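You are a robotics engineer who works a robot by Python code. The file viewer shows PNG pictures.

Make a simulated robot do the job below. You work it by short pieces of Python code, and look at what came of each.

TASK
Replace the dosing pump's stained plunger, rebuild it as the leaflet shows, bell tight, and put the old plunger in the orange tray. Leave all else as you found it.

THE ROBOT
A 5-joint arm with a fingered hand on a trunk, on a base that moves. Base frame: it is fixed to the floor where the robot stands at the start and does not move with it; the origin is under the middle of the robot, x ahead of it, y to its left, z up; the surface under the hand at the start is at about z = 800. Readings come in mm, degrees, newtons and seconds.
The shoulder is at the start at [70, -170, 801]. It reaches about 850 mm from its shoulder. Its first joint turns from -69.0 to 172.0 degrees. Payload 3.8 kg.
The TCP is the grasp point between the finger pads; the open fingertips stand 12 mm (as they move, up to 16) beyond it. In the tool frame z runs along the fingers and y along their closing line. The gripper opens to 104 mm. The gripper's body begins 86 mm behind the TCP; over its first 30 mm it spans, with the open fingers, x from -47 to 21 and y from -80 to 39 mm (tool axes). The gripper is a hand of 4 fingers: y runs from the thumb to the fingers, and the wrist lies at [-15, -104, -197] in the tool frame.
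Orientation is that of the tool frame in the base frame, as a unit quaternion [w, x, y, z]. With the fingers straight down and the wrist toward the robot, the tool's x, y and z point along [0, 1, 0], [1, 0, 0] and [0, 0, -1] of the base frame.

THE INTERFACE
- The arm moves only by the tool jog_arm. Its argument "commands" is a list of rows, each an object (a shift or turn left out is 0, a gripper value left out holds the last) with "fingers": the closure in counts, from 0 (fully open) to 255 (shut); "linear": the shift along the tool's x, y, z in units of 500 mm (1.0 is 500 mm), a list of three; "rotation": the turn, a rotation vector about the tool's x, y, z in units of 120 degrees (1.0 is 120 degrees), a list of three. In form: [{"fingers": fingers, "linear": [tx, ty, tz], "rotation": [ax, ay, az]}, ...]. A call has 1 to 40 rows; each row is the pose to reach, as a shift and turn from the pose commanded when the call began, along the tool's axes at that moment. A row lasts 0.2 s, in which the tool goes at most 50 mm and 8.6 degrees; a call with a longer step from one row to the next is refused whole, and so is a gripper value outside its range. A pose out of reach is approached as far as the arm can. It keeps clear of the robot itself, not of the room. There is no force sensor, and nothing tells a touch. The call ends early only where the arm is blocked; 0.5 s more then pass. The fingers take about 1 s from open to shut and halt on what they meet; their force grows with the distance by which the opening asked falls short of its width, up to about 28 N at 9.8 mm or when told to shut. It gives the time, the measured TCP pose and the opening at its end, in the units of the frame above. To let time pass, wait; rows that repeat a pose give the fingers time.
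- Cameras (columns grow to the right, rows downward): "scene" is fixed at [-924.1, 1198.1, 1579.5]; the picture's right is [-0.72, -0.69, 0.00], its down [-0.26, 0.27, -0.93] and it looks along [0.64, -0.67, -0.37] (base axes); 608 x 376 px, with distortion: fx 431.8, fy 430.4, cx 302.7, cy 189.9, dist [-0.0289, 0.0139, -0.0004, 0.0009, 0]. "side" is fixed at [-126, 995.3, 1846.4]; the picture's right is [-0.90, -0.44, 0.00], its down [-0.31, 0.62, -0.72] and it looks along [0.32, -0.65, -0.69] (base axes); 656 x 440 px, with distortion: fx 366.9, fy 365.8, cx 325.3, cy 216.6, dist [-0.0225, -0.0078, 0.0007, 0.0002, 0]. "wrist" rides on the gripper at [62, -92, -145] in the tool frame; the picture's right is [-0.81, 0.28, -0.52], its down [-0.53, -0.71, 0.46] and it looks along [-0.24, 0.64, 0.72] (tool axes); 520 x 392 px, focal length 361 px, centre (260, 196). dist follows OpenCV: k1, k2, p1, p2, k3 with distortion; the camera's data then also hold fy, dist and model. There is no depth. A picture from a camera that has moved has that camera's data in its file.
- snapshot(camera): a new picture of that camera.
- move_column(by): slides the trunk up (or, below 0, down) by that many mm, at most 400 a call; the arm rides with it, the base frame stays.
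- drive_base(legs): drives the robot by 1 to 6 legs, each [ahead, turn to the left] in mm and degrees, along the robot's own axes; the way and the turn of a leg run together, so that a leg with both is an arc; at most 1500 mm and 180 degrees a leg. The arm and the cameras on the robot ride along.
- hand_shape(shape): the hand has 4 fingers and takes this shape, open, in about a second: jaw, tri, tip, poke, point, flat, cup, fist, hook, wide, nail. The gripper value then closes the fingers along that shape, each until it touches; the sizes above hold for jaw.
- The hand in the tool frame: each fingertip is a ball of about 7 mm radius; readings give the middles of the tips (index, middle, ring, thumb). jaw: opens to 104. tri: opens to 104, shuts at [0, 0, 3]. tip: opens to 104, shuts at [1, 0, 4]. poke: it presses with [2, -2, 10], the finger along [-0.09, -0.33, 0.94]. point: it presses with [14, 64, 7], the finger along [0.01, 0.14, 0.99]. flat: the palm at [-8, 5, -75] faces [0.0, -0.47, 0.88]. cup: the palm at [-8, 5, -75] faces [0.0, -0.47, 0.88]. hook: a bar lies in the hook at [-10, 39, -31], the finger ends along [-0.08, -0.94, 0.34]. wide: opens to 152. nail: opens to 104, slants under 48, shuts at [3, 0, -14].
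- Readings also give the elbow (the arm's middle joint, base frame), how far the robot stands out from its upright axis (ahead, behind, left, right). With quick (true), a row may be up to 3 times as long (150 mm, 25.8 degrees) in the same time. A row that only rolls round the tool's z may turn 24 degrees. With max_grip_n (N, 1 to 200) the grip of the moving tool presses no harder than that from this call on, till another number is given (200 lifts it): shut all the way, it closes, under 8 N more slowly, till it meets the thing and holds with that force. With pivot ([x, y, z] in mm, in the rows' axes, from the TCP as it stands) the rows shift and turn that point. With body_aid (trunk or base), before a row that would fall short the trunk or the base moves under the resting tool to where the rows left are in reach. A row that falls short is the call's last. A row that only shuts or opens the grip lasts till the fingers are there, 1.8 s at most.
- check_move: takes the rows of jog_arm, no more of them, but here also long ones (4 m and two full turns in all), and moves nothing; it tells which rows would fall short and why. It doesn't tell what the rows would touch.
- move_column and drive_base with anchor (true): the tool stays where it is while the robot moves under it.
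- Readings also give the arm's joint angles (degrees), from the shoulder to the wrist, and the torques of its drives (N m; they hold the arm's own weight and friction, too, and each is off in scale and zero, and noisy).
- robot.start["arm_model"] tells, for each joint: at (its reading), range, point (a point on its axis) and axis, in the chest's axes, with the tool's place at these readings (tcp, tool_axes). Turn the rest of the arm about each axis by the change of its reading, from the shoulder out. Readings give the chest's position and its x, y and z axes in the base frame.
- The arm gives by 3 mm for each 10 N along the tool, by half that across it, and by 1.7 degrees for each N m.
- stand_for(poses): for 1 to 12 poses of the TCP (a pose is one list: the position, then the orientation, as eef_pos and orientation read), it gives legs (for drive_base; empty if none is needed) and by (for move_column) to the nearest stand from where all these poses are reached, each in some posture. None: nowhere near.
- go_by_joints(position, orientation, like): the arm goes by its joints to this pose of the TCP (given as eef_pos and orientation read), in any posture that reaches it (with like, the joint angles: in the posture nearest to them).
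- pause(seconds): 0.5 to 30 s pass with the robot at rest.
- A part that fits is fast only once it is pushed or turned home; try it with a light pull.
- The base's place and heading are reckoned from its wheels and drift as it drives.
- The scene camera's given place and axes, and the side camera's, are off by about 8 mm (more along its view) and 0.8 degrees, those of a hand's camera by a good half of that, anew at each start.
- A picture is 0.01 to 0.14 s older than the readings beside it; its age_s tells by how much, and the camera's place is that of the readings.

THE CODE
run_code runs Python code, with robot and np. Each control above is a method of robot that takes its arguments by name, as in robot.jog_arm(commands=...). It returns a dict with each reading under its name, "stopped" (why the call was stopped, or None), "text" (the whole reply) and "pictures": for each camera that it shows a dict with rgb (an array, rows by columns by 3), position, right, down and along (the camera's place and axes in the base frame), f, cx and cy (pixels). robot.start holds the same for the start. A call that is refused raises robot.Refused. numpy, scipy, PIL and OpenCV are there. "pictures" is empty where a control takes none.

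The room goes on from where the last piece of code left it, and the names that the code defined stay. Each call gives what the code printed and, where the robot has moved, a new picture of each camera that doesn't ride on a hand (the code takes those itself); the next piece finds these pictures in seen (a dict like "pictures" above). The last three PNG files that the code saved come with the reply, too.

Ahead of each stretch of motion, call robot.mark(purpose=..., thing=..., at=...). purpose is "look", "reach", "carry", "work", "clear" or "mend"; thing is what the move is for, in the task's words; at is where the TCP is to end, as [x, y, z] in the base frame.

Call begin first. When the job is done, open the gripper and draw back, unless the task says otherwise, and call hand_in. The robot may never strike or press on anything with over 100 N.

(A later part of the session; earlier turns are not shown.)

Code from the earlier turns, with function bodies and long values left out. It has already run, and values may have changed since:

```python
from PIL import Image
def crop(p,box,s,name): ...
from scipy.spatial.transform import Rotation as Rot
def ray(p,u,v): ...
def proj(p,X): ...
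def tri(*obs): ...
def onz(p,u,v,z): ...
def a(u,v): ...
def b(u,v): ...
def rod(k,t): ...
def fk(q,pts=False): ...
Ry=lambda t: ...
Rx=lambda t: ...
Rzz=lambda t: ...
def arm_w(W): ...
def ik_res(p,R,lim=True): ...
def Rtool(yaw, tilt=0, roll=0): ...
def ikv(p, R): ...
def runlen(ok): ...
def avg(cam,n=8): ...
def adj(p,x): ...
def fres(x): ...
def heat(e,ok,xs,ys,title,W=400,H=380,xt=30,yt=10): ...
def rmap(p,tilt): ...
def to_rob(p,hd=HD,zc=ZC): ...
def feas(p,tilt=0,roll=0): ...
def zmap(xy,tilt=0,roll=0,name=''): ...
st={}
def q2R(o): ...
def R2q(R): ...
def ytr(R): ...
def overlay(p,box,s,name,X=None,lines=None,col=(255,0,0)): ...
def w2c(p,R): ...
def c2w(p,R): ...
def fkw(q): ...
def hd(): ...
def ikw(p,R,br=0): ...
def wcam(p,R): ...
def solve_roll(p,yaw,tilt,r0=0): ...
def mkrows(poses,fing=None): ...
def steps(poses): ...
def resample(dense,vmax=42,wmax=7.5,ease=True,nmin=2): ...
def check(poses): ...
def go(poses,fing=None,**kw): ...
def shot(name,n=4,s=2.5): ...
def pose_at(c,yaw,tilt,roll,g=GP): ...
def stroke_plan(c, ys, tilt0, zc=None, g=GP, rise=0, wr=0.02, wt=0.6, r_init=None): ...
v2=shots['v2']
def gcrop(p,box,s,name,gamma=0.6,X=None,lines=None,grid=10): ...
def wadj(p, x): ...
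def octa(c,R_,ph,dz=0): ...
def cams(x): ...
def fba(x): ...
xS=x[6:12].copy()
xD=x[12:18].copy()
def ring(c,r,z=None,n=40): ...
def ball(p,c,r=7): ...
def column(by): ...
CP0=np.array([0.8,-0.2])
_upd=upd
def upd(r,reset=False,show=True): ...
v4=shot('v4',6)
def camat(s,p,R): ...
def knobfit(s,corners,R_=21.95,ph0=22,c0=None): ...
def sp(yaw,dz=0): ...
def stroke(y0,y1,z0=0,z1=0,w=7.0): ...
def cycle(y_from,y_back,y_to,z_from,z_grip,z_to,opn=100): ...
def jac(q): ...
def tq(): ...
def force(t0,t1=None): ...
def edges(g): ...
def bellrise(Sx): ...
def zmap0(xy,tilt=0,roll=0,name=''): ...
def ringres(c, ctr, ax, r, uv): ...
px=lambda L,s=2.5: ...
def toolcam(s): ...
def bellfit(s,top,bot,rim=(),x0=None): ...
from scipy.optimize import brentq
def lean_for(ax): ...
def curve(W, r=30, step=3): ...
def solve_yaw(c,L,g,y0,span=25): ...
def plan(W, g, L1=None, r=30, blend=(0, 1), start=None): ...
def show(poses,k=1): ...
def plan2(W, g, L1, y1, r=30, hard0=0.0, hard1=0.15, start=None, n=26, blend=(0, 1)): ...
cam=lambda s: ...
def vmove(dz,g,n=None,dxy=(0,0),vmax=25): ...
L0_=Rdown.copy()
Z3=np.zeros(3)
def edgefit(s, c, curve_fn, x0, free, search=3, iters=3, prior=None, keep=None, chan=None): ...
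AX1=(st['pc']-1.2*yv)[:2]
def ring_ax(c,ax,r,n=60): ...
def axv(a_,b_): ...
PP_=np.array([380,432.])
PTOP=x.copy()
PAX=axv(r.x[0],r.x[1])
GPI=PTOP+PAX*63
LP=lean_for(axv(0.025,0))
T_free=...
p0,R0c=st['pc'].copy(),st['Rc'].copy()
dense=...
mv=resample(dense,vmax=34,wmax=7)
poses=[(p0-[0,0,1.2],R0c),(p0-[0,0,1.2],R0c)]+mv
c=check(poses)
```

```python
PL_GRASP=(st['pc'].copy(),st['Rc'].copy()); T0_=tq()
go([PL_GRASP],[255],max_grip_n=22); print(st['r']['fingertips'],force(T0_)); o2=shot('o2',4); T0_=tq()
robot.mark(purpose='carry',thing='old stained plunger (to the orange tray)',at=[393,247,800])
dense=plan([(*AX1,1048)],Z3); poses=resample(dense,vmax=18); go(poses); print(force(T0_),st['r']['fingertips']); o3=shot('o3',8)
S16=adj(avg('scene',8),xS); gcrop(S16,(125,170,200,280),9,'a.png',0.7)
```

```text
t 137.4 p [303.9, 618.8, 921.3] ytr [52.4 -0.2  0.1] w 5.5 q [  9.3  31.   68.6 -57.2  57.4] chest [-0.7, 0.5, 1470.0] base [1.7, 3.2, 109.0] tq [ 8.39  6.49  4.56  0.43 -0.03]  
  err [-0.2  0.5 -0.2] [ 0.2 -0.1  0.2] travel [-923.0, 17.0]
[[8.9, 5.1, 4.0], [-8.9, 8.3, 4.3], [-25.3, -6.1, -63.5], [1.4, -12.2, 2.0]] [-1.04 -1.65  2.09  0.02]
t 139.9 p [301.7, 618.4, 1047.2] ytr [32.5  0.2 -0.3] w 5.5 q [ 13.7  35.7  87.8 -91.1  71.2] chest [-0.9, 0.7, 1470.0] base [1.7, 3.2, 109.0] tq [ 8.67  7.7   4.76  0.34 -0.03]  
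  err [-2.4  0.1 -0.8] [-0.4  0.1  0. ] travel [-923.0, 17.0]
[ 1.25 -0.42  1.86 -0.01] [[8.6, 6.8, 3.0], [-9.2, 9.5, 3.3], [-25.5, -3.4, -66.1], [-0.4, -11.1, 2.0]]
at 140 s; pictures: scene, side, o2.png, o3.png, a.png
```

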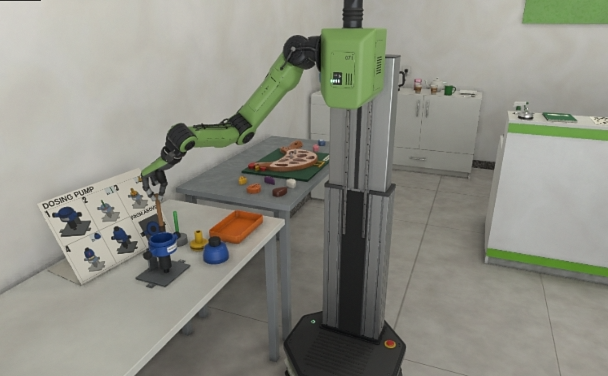

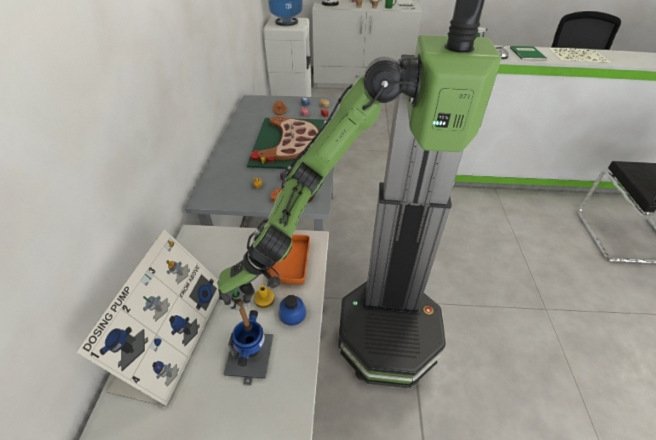

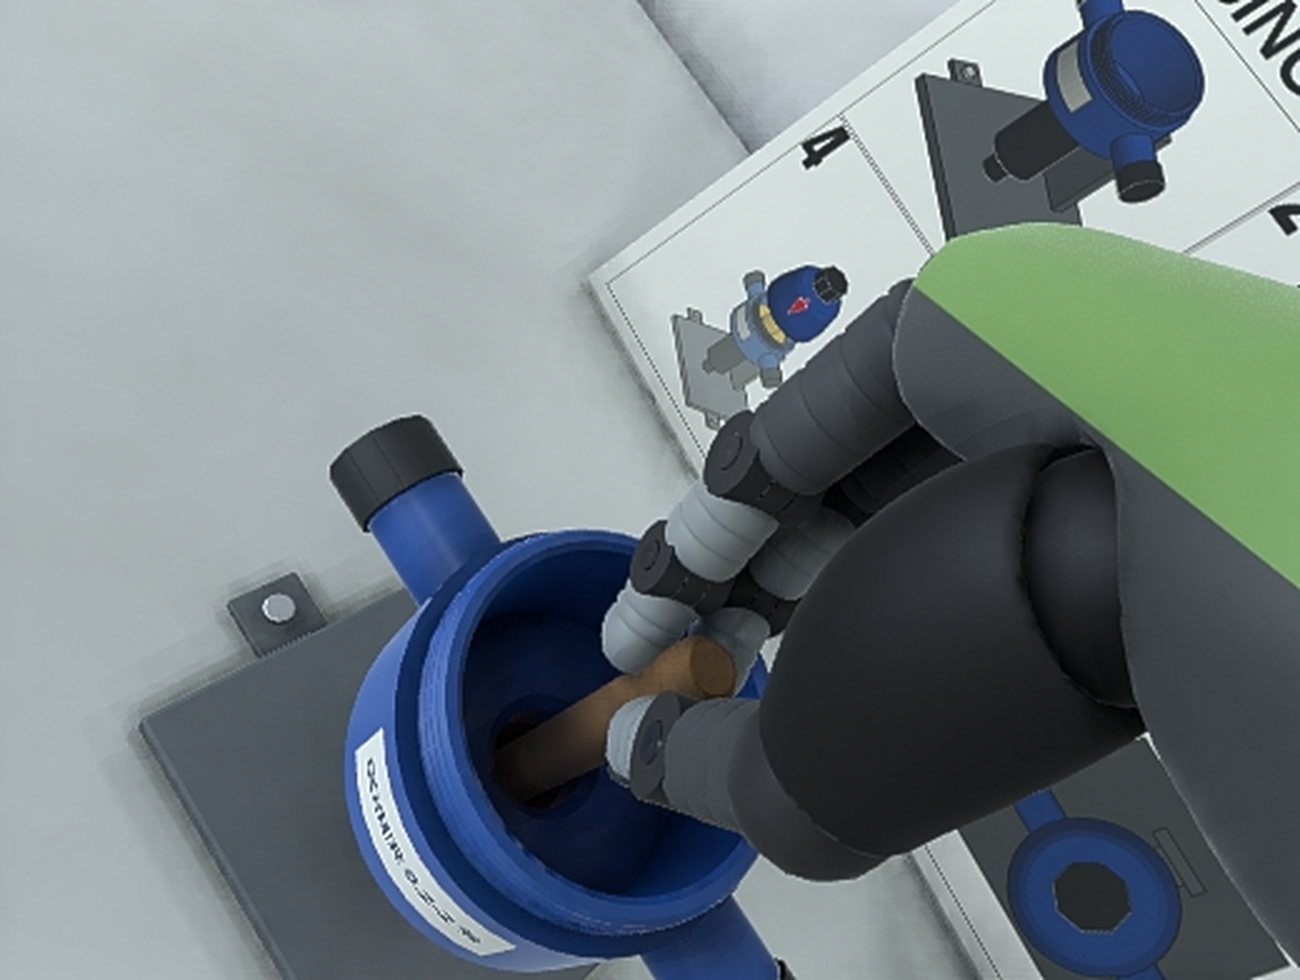

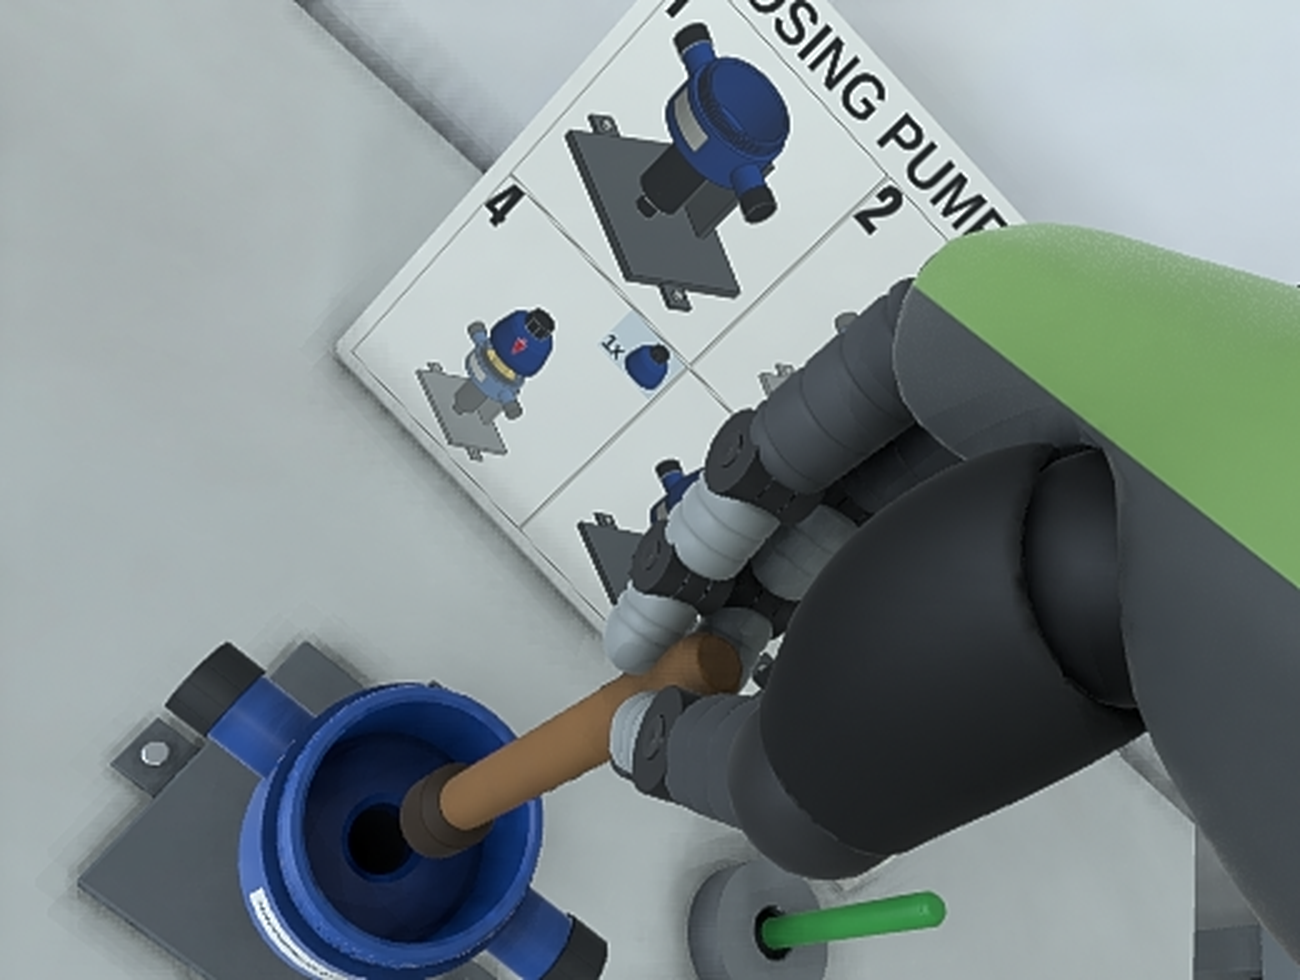

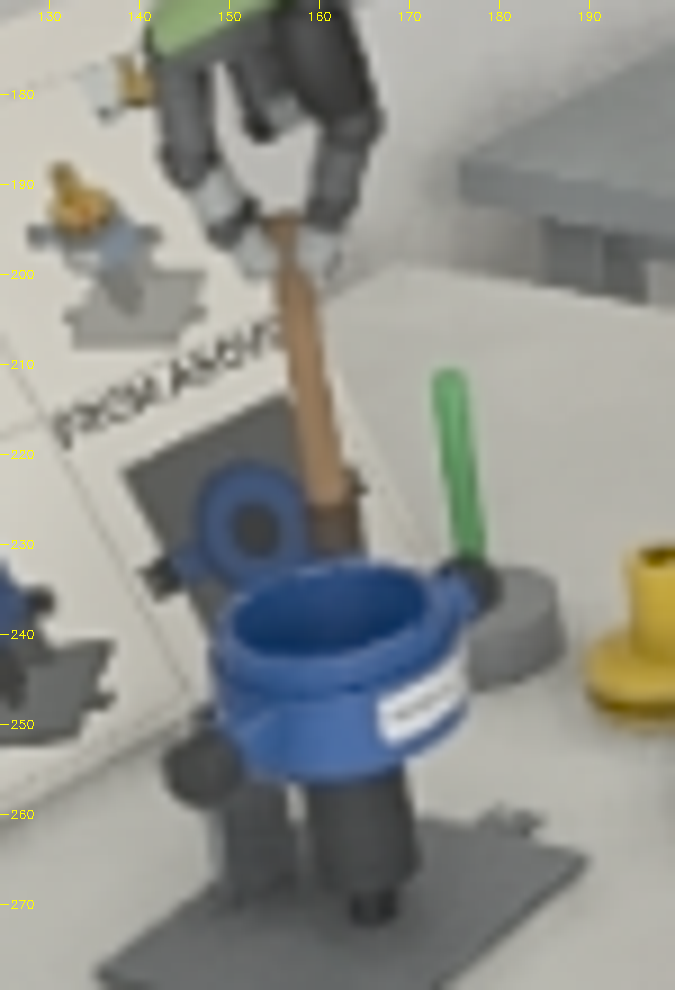

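```python
A_state=dict(C=st['C'].copy(),cp=st['cp'].copy(),pc=st['pc'].copy(),Rc=st['Rc'].copy(),q=st['q'].copy(),r=st['r'])
def turn(deg):
    pr,Rr=w2c(st['pc'],st['Rc']); z=st['cp'][2]; r=robot.drive_base(legs=[[0,deg]]); _upd(r); CP0[:]=st['cp'][:2]
    st['pc'],st['Rc']=c2w(pr,Rr); print('  heading',round(hd(),2),'cmd-meas',(st['pc']-st['p']).round(1),np.degrees(Rot.from_matrix(st['Rc']@st['R'].T).as_rotvec()).round(2)); return r
turn(-19.3); o4=shot('o4',8); print(st['r']['fingertips'])
```

```text
t 142.0 p [490.0, 484.3, 1047.0] ytr [13.1  0.2  0. ] w 5.4 q [ 13.6  35.8  87.8 -91.   71.3] chest [-1.0, 0.6, 1470.0] base [1.6, -1.9, 90.1] tq [ 9.5   7.18  4.49  0.3  -0.05]  
  heading 89.98 cmd-meas [-0.5 -0.1  1. ] [ 0.01 -0.17  0.12]
[[9.1, 5.4, 3.9], [-9.2, 9.5, 3.3], [-25.5, -3.4, -66.1], [0.8, -11.3, 2.1]]
at 142 s; pictures: scene, side, o4.png
```

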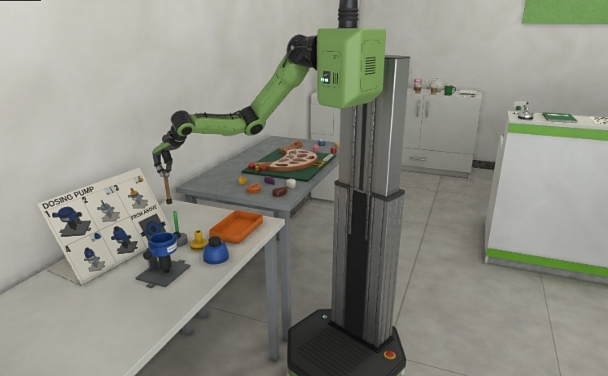

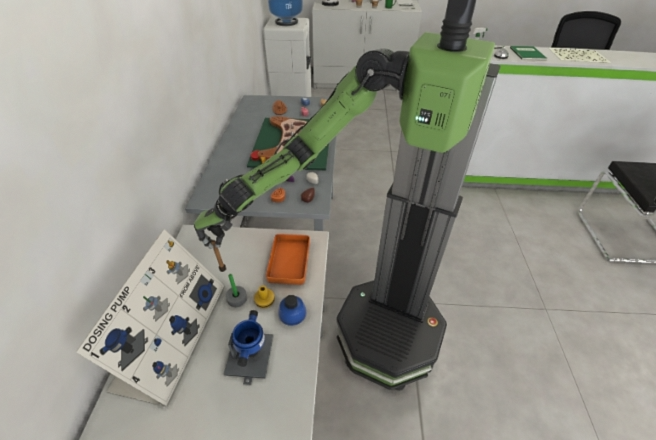

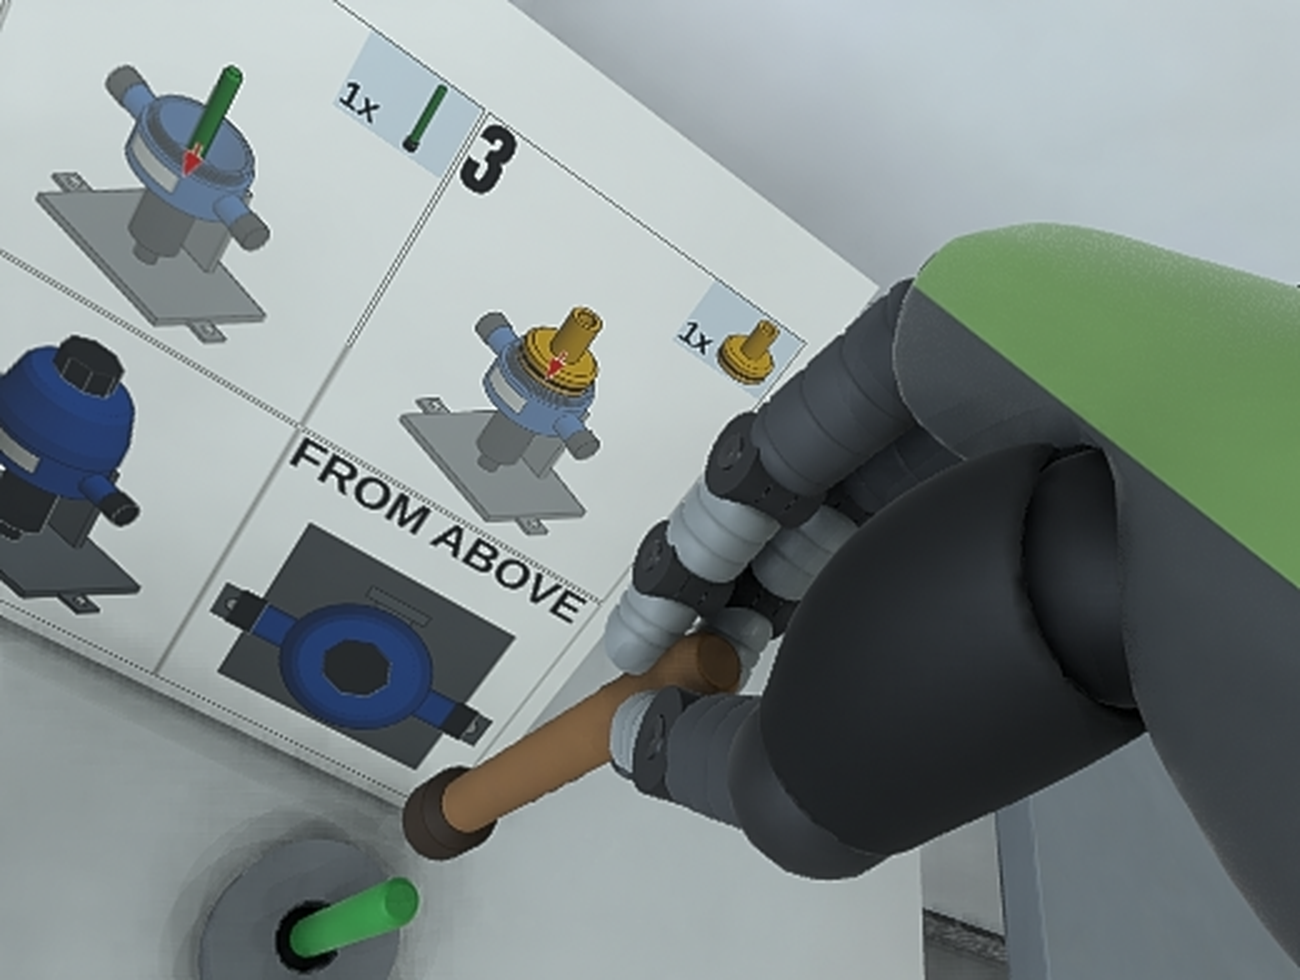

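```python
TC=np.array([390,244.]); TU=np.array([-0.385,0.923]); TN=np.array([0.923,0.385]); TZ=765.5
HS=np.array([(9,7,4,7),(-9,9,4,7),(0,-11,2,8),(9,25,4,7),(-9,26,4,7),(0,-25,2,8),(9,35,-18,8),(-9,37,-18,8),(9,55,-38,9),(-10,57,-40,9),(10,35,-85,12),(-12,35,-88,12),(-35,30,-85,12),(-35,35,-45,10),(-25,-4,-66,8),(0,-35,-25,10),(0,-40,-60,14),(0,-40,-95,20),(-37,-10,-100,10),(-37,-40,-110,10),(-37,-70,-116,10),(11,-70,-116,10),(-37,10,-116,10),(-15,-104,-197,50),(-15,-65,-145,42),(62,-92,-145,22)],float)
RODS=np.array([(0,-1.5,z,7) for z in np.arange(-5,100,12)]+[(0,-1.5,113,10)],float)
def cyl(X,c,r,zt):
    dr=np.hypot(X[:,0]-c[0],X[:,1]-c[1])-r; dz=X[:,2]-zt; return np.where((dr<0)&(dz<0),np.maximum(dr,dz),np.hypot(np.maximum(dr,0),np.maximum(dz,0)))
OBS={'bell':((273,439),47,820),'knob':((273,439),22,840),'piston':((379,432),36,783),'stem':((379,432),14,830),'holder':((471,471),30,792),'new':((471,471),8,894),'pump':((304,618.5),47,902),'port':((333,546),14,886)}
def clear(p,R,S_=HS,skip=(),det=False):
    X=p+S_[:,:3]@R.T; r=S_[:,3]; D_={}
    u=(X[:,:2]-TC)@TU; n=(X[:,:2]-TC)@TN; du=np.abs(u)-103; dn=np.abs(n)-65
    dw=np.abs(np.where((du<0)&(dn<0),np.maximum(du,dn),np.hypot(np.maximum(du,0),np.maximum(dn,0))))-3
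    D_['rim']=(np.hypot(np.maximum(dw,0),np.maximum(X[:,2]-797,0))-r).min(); D_['floor']=(X[:,2]-TZ-r).min()
    D_['gray']=(np.hypot(np.maximum(X[:,1]+15,0),np.maximum(X[:,2]-802,0))-r).min()
    for k,(c,rr,zt) in OBS.items():
        if k not in skip: D_[k]=(cyl(X,c,rr,zt)-r).min()
    k=min(D_,key=D_.get); return D_ if det else (round(float(D_[k]),1),k)
HEAD=np.array([0,-1.5,113.])
def rodR(head,slope,roll):
    z=np.array([np.cos(np.radians(slope))*np.cos(np.radians(head)),np.cos(np.radians(slope))*np.sin(np.radians(head)),-np.sin(np.radians(slope))])
    x=np.array([0,0,1.])-z*z[2]; x/=np.linalg.norm(x); return np.c_[x,np.cross(z,x),z]@Rzz(np.radians(roll))
res=[]
for slope in (18,22,26,30,35):
  for u in (50,65,78):
    for n in (-35,-15,0,15,35):
      h=np.r_[TC+u*TU+n*TN,TZ+13]
      for head in range(70,150,8):
        end=h[:2]-123*np.array([np.cos(np.radians(head)),np.sin(np.radians(head))])
        if abs((end-TC)@TN)>45 or abs((end-TC)@TU)>85: continue
        ro=np.arange(-180,180,3.); R=rodR(head,slope,0)@Rot.from_rotvec(np.outer(np.radians(ro),[0,0,1])).as_matrix(); p=h-R@HEAD
        q,e,ok=ikv((p-st['cp'])@st['C'],st['C'].T@R)[0]
        for i in np.where((e[:-1]*e[1:]<=0)&ok[:-1]&ok[1:])[0]:
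            cl=clear(p[i],R[i]); res.append((slope,u,n,head,float(ro[i]),cl,q[i].round().tolist(),p[i].round().tolist()))
print(len(res))
for sl in (18,22,26,30,35):
    for r in sorted([r for r in res if r[0]==sl],key=lambda r:-r[5][0])[:5]: print(r)
```

```text
228
(18, 78, -15, 118, 42.0, (3.2, 'rim'), [-30.0, 25.0, 50.0, 29.0, 144.0], [398.0, 216.0, 812.0])
(18, 78, -35, 118, 45.0, (2.9, 'rim'), [-32.0, 24.0, 55.0, 25.0, 145.0], [379.0, 208.0, 812.0])
(18, 78, 0, 110, 54.0, (0.7, 'floor'), [-34.0, 25.0, 60.0, 16.0, 159.0], [398.0, 215.0, 812.0])
(18, 78, 15, 110, 54.0, (0.7, 'floor'), [-32.0, 27.0, 58.0, 17.0, 161.0], [412.0, 221.0, 812.0])
(18, 78, -35, 110, 57.0, (-0.6, 'floor'), [-37.0, 23.0, 66.0, 13.0, 160.0], [365.0, 201.0, 812.0])
(22, 78, -35, 126, 27.0, (3.9, 'rim'), [-28.0, 26.0, 46.0, 38.0, 125.0], [390.0, 218.0, 820.0])
(22, 78, -15, 110, 57.0, (3.5, 'rim'), [-38.0, 26.0, 71.0, 5.0, 162.0], [383.0, 212.0, 820.0])
(22, 78, -15, 118, 45.0, (3.4, 'rim'), [-34.0, 27.0, 61.0, 17.0, 147.0], [396.0, 218.0, 820.0])
(22, 78, 0, 110, 54.0, (3.2, 'rim'), [-36.0, 27.0, 68.0, 7.0, 160.0], [397.0, 217.0, 820.0])
(22, 78, 15, 110, 54.0, (3.2, 'rim'), [-35.0, 28.0, 66.0, 7.0, 161.0], [411.0, 223.0, 820.0])
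(26, 78, -35, 126, 33.0, (12.5, 'rim'), [-34.0, 28.0, 61.0, 22.0, 131.0], [389.0, 221.0, 827.0])
(26, 78, 15, 126, 12.0, (7.6, 'rim'), [-18.0, 28.0, 28.0, 51.0, 113.0], [435.0, 240.0, 828.0])
(26, 78, 0, 126, 6.0, (6.1, 'rim'), [-15.0, 26.0, 21.0, 59.0, 106.0], [421.0, 235.0, 828.0])
(26, 78, -15, 110, 57.0, (6.0, 'rim'), [-40.0, 27.0, 78.0, -4.0, 162.0], [382.0, 215.0, 827.0])
(26, 78, -15, 118, 45.0, (5.6, 'rim'), [-37.0, 28.0, 69.0, 8.0, 147.0], [395.0, 221.0, 827.0])
(30, 78, 15, 126, -3.0, (22.5, 'rim'), [-12.0, 28.0, 17.0, 62.0, 98.0], [433.0, 244.0, 835.0])
(30, 78, -35, 126, 36.0, (18.6, 'rim'), [-38.0, 29.0, 70.0, 11.0, 133.0], [386.0, 224.0, 834.0])
(30, 78, -15, 126, 33.0, (14.1, 'rim'), [-35.0, 31.0, 66.0, 15.0, 132.0], [405.0, 231.0, 834.0])
(30, 78, -35, 118, 48.0, (13.5, 'rim'), [-41.0, 28.0, 79.0, -3.0, 148.0], [375.0, 216.0, 834.0])
(30, 78, -15, 118, 48.0, (13.5, 'rim'), [-39.0, 30.0, 77.0, -2.0, 150.0], [393.0, 224.0, 834.0])
(35, 78, -15, 126, -24.0, (47.6, 'rim'), [-14.0, 26.0, 19.0, 71.0, 77.0], [401.0, 236.0, 844.0])
(35, 78, 35, 78, -120.0, (42.3, 'rim'), [-14.0, 21.0, 19.0, 85.0, -4.0], [372.0, 240.0, 844.0])
(35, 78, 0, 126, -21.0, (40.2, 'rim'), [-12.0, 27.0, 16.0, 70.0, 80.0], [415.0, 242.0, 844.0])
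(35, 50, -35, 126, -24.0, (38.9, 'rim'), [-17.0, 26.0, 19.0, 74.0, 76.0], [394.0, 203.0, 844.0])
(35, 65, -35, 126, -27.0, (38.6, 'rim'), [-14.0, 25.0, 15.0, 76.0, 73.0], [388.0, 217.0, 844.0])
at 142 s; pictures: none, as the robot has not moved
```

```python
from scipy.interpolate import CubicSpline,PchipInterpolator
def rodpose(h,head,slope,r0):
    f=lambda ro:ikw(h-rodR(head,slope,ro)@HEAD,rodR(head,slope,ro))[1]
    ro=np.arange(r0-25,r0+25,2.); e=np.array([f(r) for r in ro]); i=np.where(e[:-1]*e[1:]<=0)[0]; i=i[np.argmin(np.abs(ro[i]-r0))]; r=brentq(f,ro[i],ro[i+1]); R=rodR(head,slope,r); return h-R@HEAD,R,r
hT=np.r_[TC+73*TU-28*TN,TZ+15]
pT,RT,ro=rodpose(hT,126,28,33); qT=ikw(pT,RT)[0]; print(pT,ro,qT,clear(pT,RT,det=True),clear(pT,RT,RODS,det=True))
pU,RU,ro2=rodpose(hT+[6,-8,55],121,40,40); qU=ikw(pU,RU)[0]; print(pU,ro2,qU)
def jspline(Q,n=200):
    Q=np.array(Q,float); P_=np.array([fkw(q)[0] for q in Q]); d=np.r_[0,np.maximum(np.linalg.norm(np.diff(P_,axis=0),axis=1)/42,np.abs(np.diff(Q,axis=0)).max(1)/12).cumsum()]
    return [fkw(q) for q in CubicSpline(d,Q,bc_type='natural')(np.linspace(0,d[-1],n))]
qa=ikw(st['pc'],st['Rc'])[0]
dense=jspline([qa,qU,qT]); poses=resample(dense,vmax=40,wmax=7.5); poses[-1]=(pT,RT)
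for p,R in poses: print(p.round(),(p+R@HEAD).round(),clear(p,R),clear(p,R,RODS),ikw(p,R)[0].round())
print(steps(poses).max(0),check(poses))
```

```text
[395.9163649  220.24700399 832.7584426 ] 36.718156933997555 [-36.49365615  29.97449353  65.92895586  15.44676892 134.93983342] {'rim': np.float64(11.33654985507594), 'floor': np.float64(35.136751212940226), 'gray': np.float64(119.99492401659566), 'bell': np.float64(191.40612771040483), 'knob': np.float64(215.47430337683562), 'piston': np.float64(162.484771486845), 'stem': np.float64(179.43764858953855), 'holder': np.float64(207.50415808256736), 'new': np.float64(227.09582752557642), 'pump': np.float64(345.56698494360256), 'port': np.float64(300.91930210809284)} {'rim': np.float64(16.988757999999947), 'floor': np.float64(5.0), 'gray': np.float64(226.77988839404463), 'bell': np.float64(95.0863748072127), 'knob': np.float64(120.0863748072127), 'piston': np.float64(92.24195962876101), 'stem': np.float64(114.24195962876101), 'holder': np.float64(177.36543745959244), 'new': np.float64(199.36543745959244), 'pump': np.float64(262.51261696840703), 'port': np.float64(221.41996536956805)}
[387.82592294 218.23838536 907.23845148] 51.28260622535836 [-52.17536205  43.43555577 103.64627216 -27.35494013 160.49539046]
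[ 491.  475. 1039.] [490. 479. 926.] (134.6, 'new') (24.4, 'new') [ 11.  37.  89. -89.  75.]
[ 492.  455. 1020.] [492. 467. 908.] (116.2, 'new') (9.6, 'new') [  4.  38.  93. -86.  85.]
[488. 424. 998.] [488. 448. 888.] (101.5, 'new') (10.5, 'new') [ -5.  40.  97. -80.  98.]
[478. 391. 980.] [475. 427. 873.] (98.8, 'new') (26.3, 'new') [-15.  41. 101. -75. 111.]
[462. 359. 965.] [454. 404. 862.] (111.2, 'new') (51.1, 'new') [-24.  43. 105. -69. 123.]
[444. 326. 953.] [429. 380. 855.] (133.0, 'new') (51.9, 'rim') [-32.  44. 108. -63. 134.]
[426. 296. 944.] [403. 356. 851.] (124.7, 'rim') (43.6, 'rim') [-39.  45. 110. -56. 144.]
[409. 267. 935.] [378. 332. 847.] (114.8, 'rim') (42.4, 'rim') [-45.  46. 111. -49. 152.]
[395. 241. 925.] [357. 310. 844.] (109.9, 'rim') (43.7, 'rim') [-50.  45. 109. -40. 158.]
[388. 218. 907.] [342. 293. 835.] (89.6, 'rim') (42.9, 'rim') [-52.  43. 104. -27. 160.]
[396. 212. 879.] [343. 290. 817.] (56.1, 'rim') (31.4, 'rim') [-49.  39.  91. -10. 154.]
[401. 215. 855.] [344. 295. 798.] (29.4, 'rim') (22.9, 'floor') [-43.  35.  79.   3. 145.]
[399. 219. 840.] [340. 299. 786.] (14.8, 'rim') (10.5, 'floor') [-39.  31.  70.  11. 138.]
[396. 220. 833.] [336. 301. 780.] (11.3, 'rim') (5.0, 'floor') [-36.  30.  66.  15. 135.]
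[38.99778196  7.3151209 ] every row is in reach
at 142 s; pictures: scene, side
```

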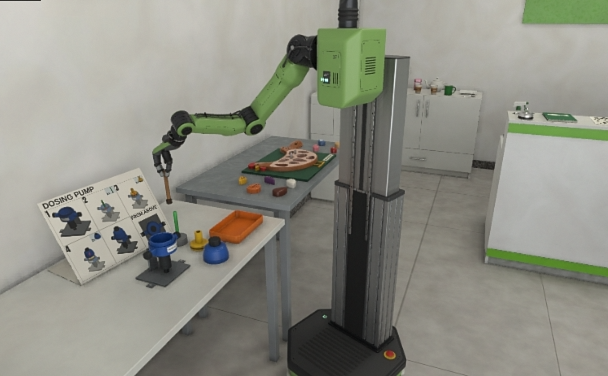

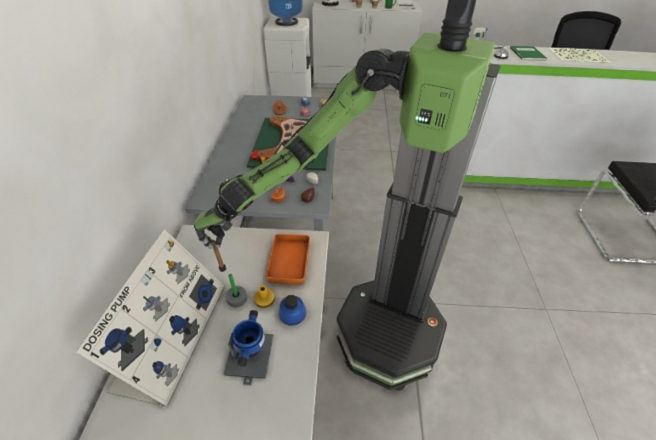

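```python
dense=jspline([qa,[-5,41,104,-93,98],qU,qT]); poses=resample(dense,vmax=40,wmax=7.5); poses[-1]=(pT,RT)
cl=[(clear(p,R),clear(p,R,RODS)) for p,R in poses]; print(cl); c=check(poses); print(c,steps(poses).max(0))
if c.startswith('every') and min(x[1][0] for x in cl[:-2])>20:
    go(poses); T_free=tq(); o5=shot('o5',4); S17=adj(avg('scene',8),xS); D17=adj(avg('side',8),xD)
    A=gcrop(S17,(190,170,290,260),8,None,0.8); B=gcrop(D17,(240,205,340,295),8,None,0.8)
    Image.fromarray(np.hstack([A,B])).save('a.png')
```

```text
[((141.8, 'new'), (30.3, 'new')), ((138.6, 'new'), (29.4, 'new')), ((136.5, 'new'), (37.4, 'new')), ((134.6, 'new'), (48.2, 'new')), ((136.9, 'new'), (63.8, 'new')), ((145.4, 'new'), (71.3, 'stem')), ((144.7, 'rim'), (57.1, 'rim')), ((127.0, 'rim'), (48.7, 'rim')), ((114.5, 'rim'), (43.8, 'rim')), ((106.7, 'rim'), (42.6, 'rim')), ((80.7, 'rim'), (38.3, 'rim')), ((50.7, 'rim'), (27.9, 'rim')), ((27.1, 'rim'), (23.6, 'floor')), ((13.9, 'rim'), (10.8, 'floor')), ((11.3, 'rim'), (5.0, 'floor'))]
every row is in reach [36.98288571  7.052975  ]
t 146.1 p [397.8, 218.8, 833.5] ytr [16.3 32.2 56. ] w 0.0 q [-36.7  30.   66.2  14.9 135.3] chest [-0.7, 0.3, 1470.0] base [1.6, -1.9, 90.1] tq [-3.45  5.61  2.25  0.6  -0.1 ]  
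  err [ 1.9 -1.4  0.7] [-0.4  0.2 -0.2] travel [-923.0, 17.0]
at 146 s; pictures: scene, side, o5.png, a.png
```

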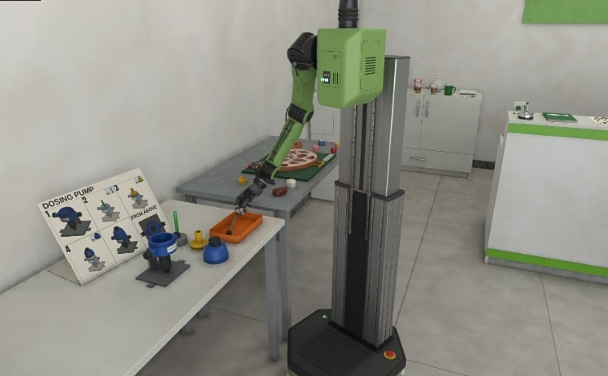

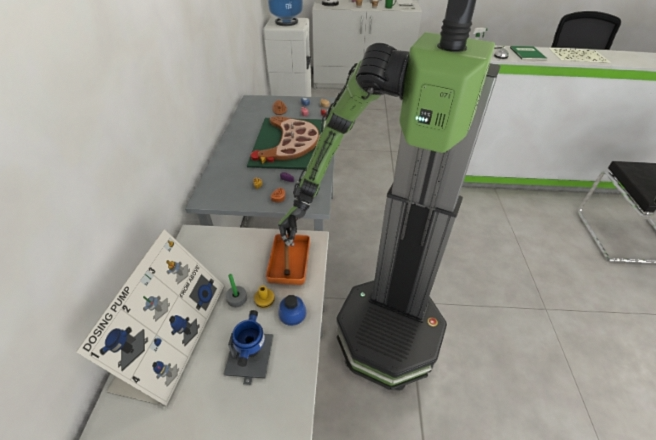

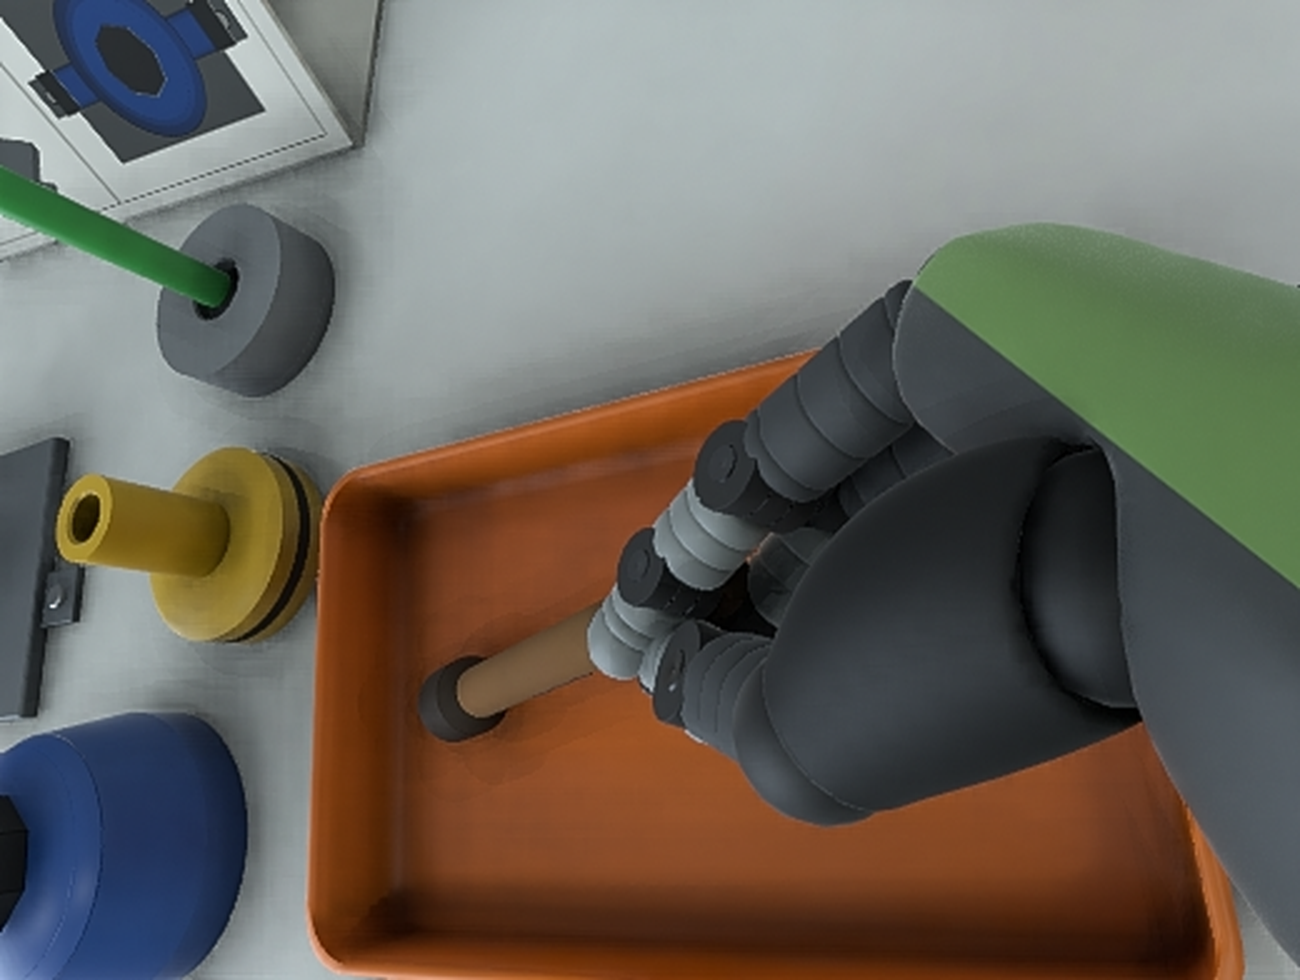

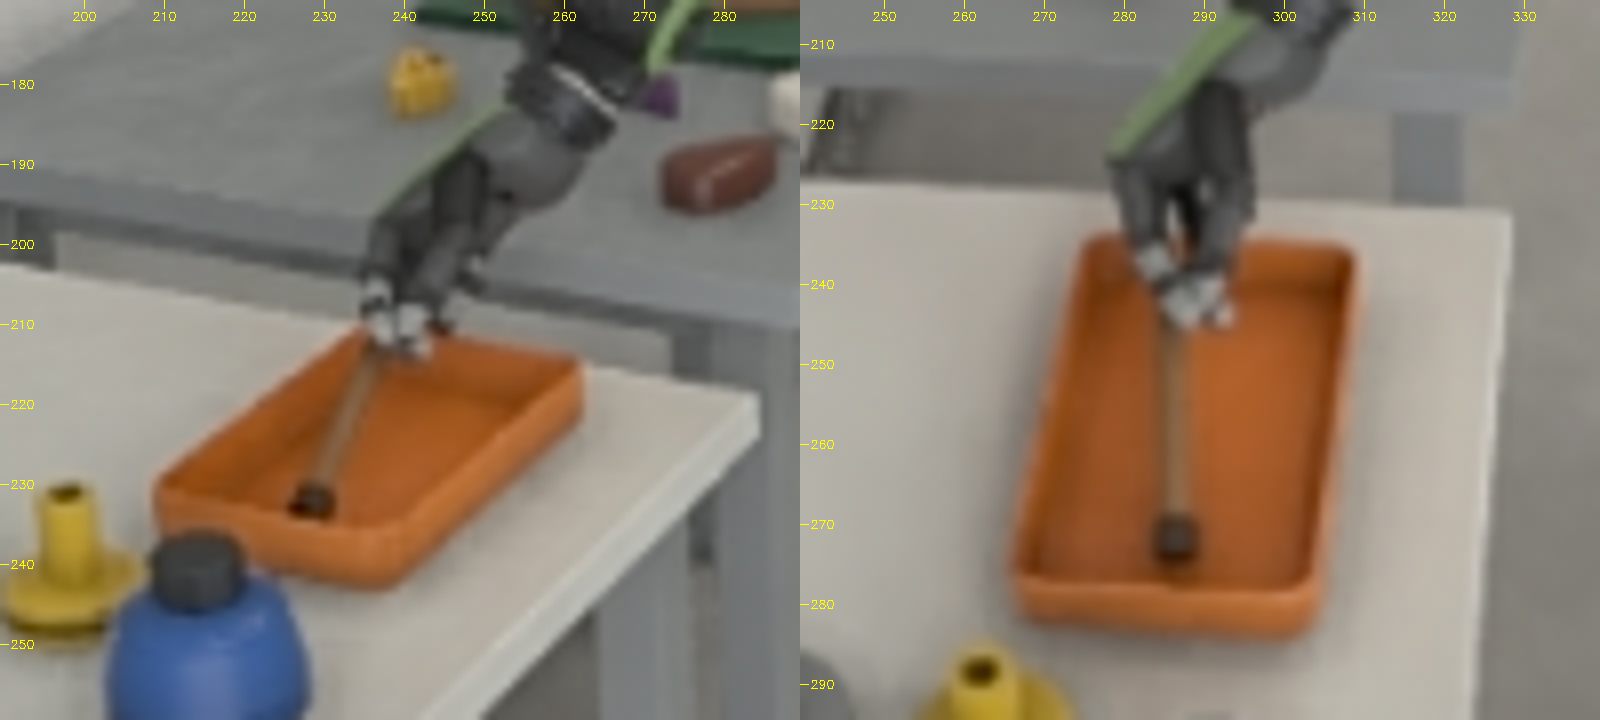

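```python
print(st['r']['fingertips'])
hdp=tri((S17,228.5,232.2),(D17,286.3,271.8)); tp_=tri((S17,236.2,213.5),(D17,285.9,246)); print(hdp,tp_,tri((cam(o5),185,279),(D17,286.3,271.8)))
print(st['R'].T@(hdp[0]-[2,5,0]-st['p']),st['R'].T@(tp_[0]-[2,5,0]-st['p']))
gcrop(o5,(200,180,360,320),7,'a.png',0.5)
```

```text
[[11.1, 4.0, 4.4], [-9.5, 0.2, 1.9], [-25.5, -3.4, -66.1], [2.5, 4.0, -1.6]]
(array([367.2, 312.3, 782.7]), [1.1, 1.1]) (array([409.8, 236.6, 826.1]), [0.5, 0.5]) (array([366.6, 311.2, 780.1]), [2.1, 2.1])
[ 14.06135357  21.59173335 103.97944694] [ 5.92319102 15.10672267  7.43658109]
at 146 s; pictures: a.png
```

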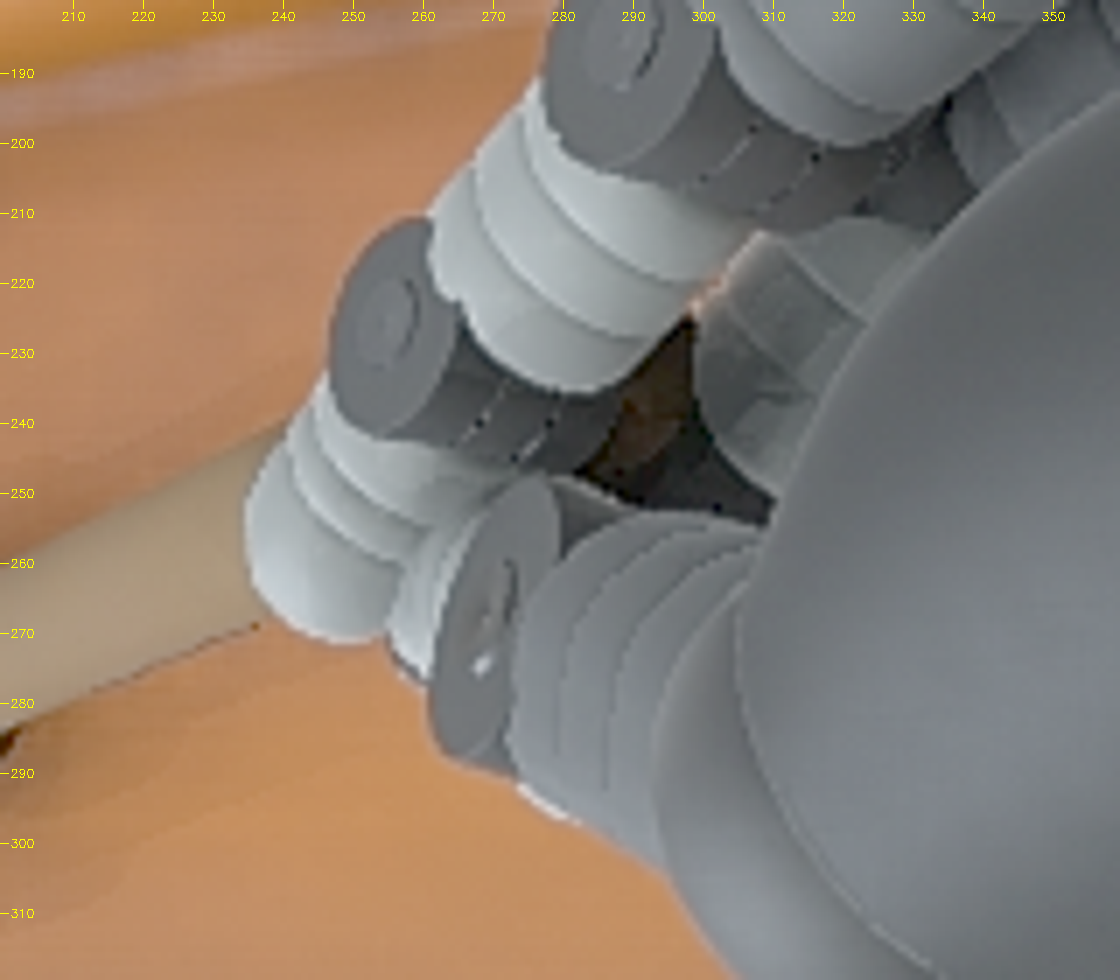

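```python
robot.mark(purpose='clear',thing='old stained plunger (let go in the tray)',at=st['pc'].round().tolist())
p0,R0c=st['pc'].copy(),st['Rc'].copy(); print(ikw(p0-[0,0,3],R0c))
go([(p0-[0,0,2],R0c),(p0-[0,0,3],R0c),(p0-[0,0,3],R0c),(p0-[0,0,3],R0c)],[255,225,195,170]); print(st['r']['fingertips']); o6=shot('o6',3)
S17=adj(avg('scene',6),xS); D17=adj(avg('side',6),xD)
Image.fromarray(np.hstack([gcrop(S17,(190,170,290,260),8,None,0.8),gcrop(D17,(240,205,340,295),8,None,0.8)])).save('a.png')
```

```text
(array([-35.89122268,  29.67242161,  64.84494765,  15.99363223, 134.57732141]), 0.25740264809808994, True)
t 148.4 p [399.4, 217.9, 830.5] ytr [16.4 31.9 56.3] w 37.1 q [-36.1  29.7  65.   15.8 134.7] chest [-0.8, 0.3, 1470.0] base [1.6, -1.9, 90.1] tq [-2.55  5.32  2.01  0.63 -0.14]  
  err [ 3.5 -2.3  0.7] [-0.1 -0.  -0.2] travel [-923.0, 17.0]
[[8.4, 26.3, 3.8], [-7.6, 24.4, 2.8], [-25.2, -7.2, -54.8], [-0.2, -24.9, 3.0]]
at 148 s; pictures: scene, side, o6.png, a.png
```

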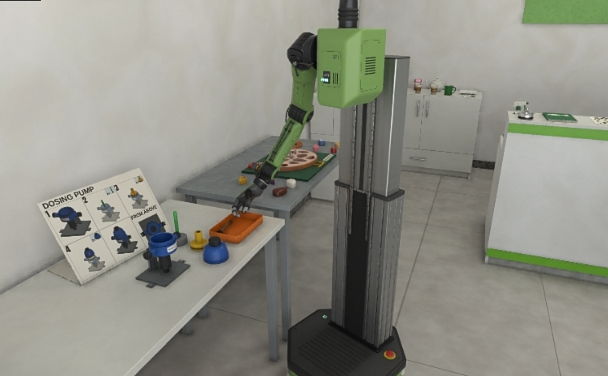

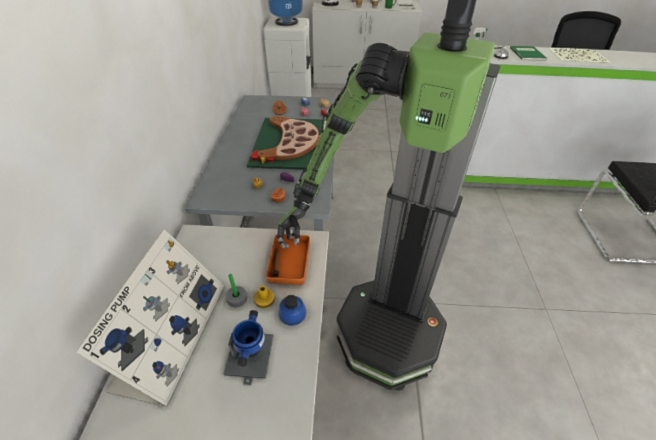

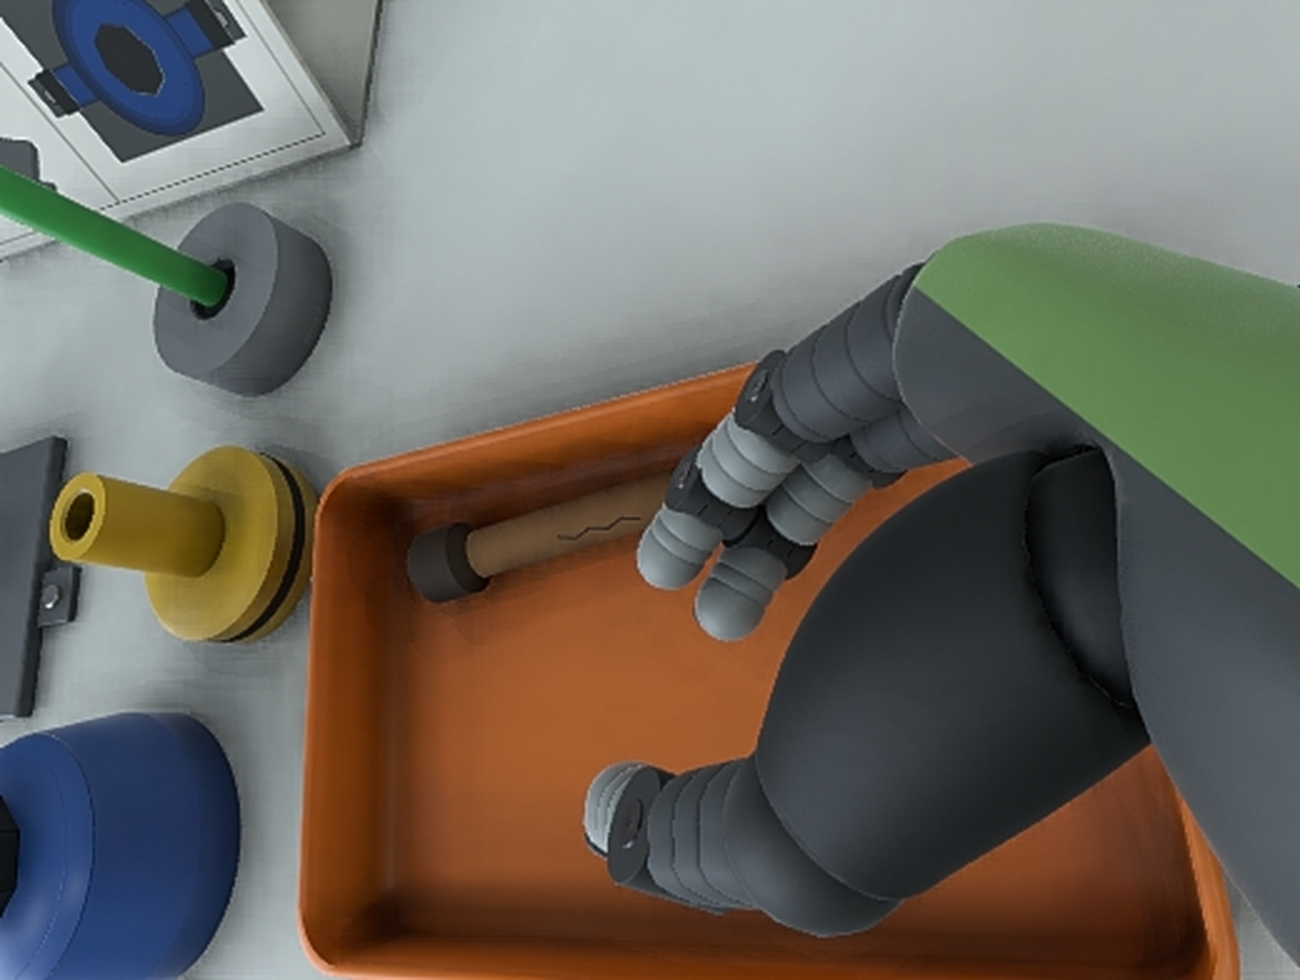

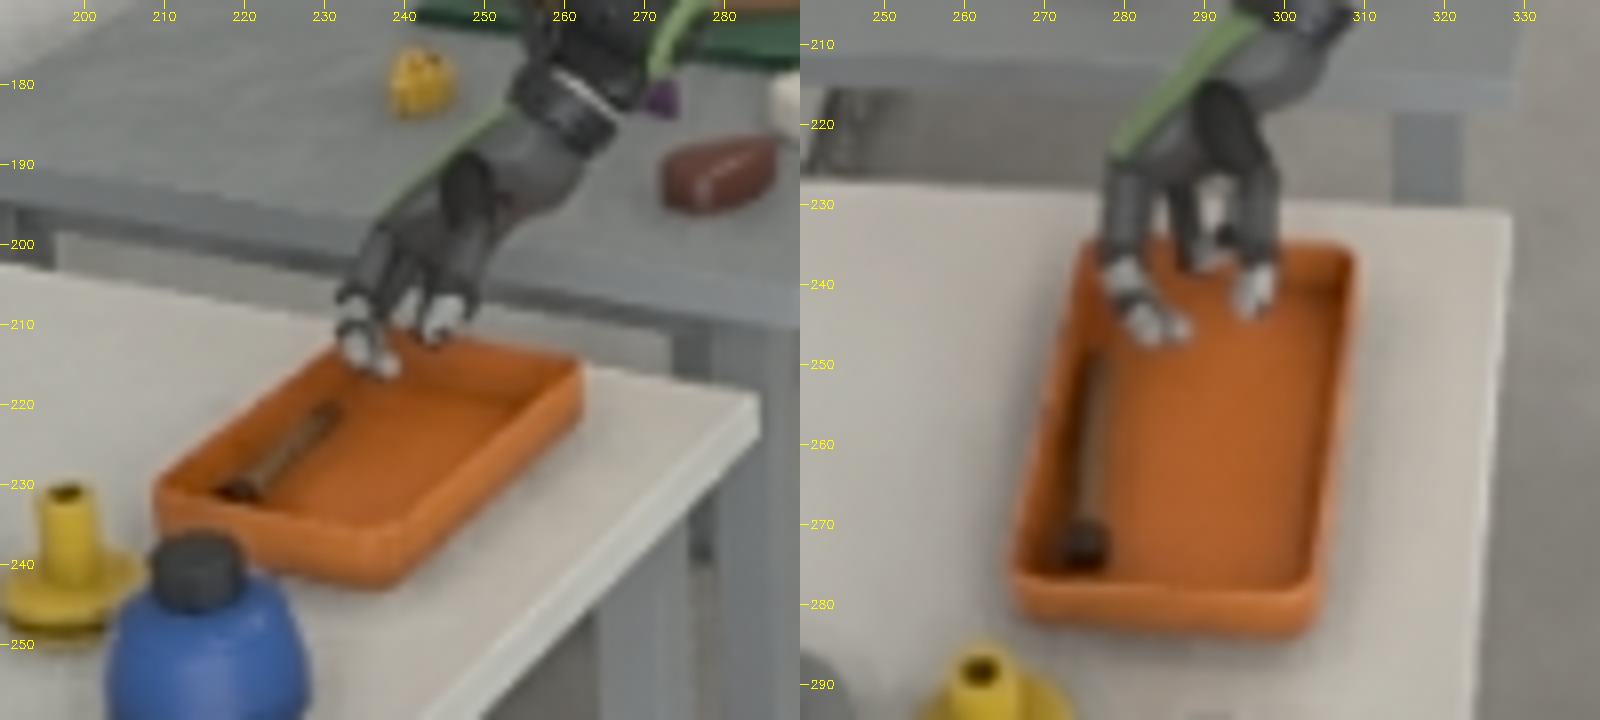

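```python
print('A frame top',tri((cam(v2),289.4,102.3),(cam(v4),301.8,70.5),(cam(o3),371.5,363.5)))
print('A frame base',tri((cam(v2),251.9,151),(cam(v4),260,130.5),(cam(o3),309.5,372.5)))
print('B frame base',tri((cam(o4),122.3,373.5),(cam(o6),84.5,115.5)))
for z in (888,892,896): print(onz(cam(o4),159.3,359.5,z))
gcrop(o4,(70,320,190,392),9,'a.png',0.7)
```

```text
A frame top (array([485. , 464.2, 879.6]), [0.7, 2.5, 1.9])
A frame base (array([485. , 465.1, 769.2]), [1.2, 2.6, 1.4])
B frame base (array([471.4, 477.2, 788.8]), [3.3, 3.3])
[471.4 474.  888. ]
[470.3 474.8 892. ]
[469.2 475.5 896. ]
at 148 s; pictures: a.png
```

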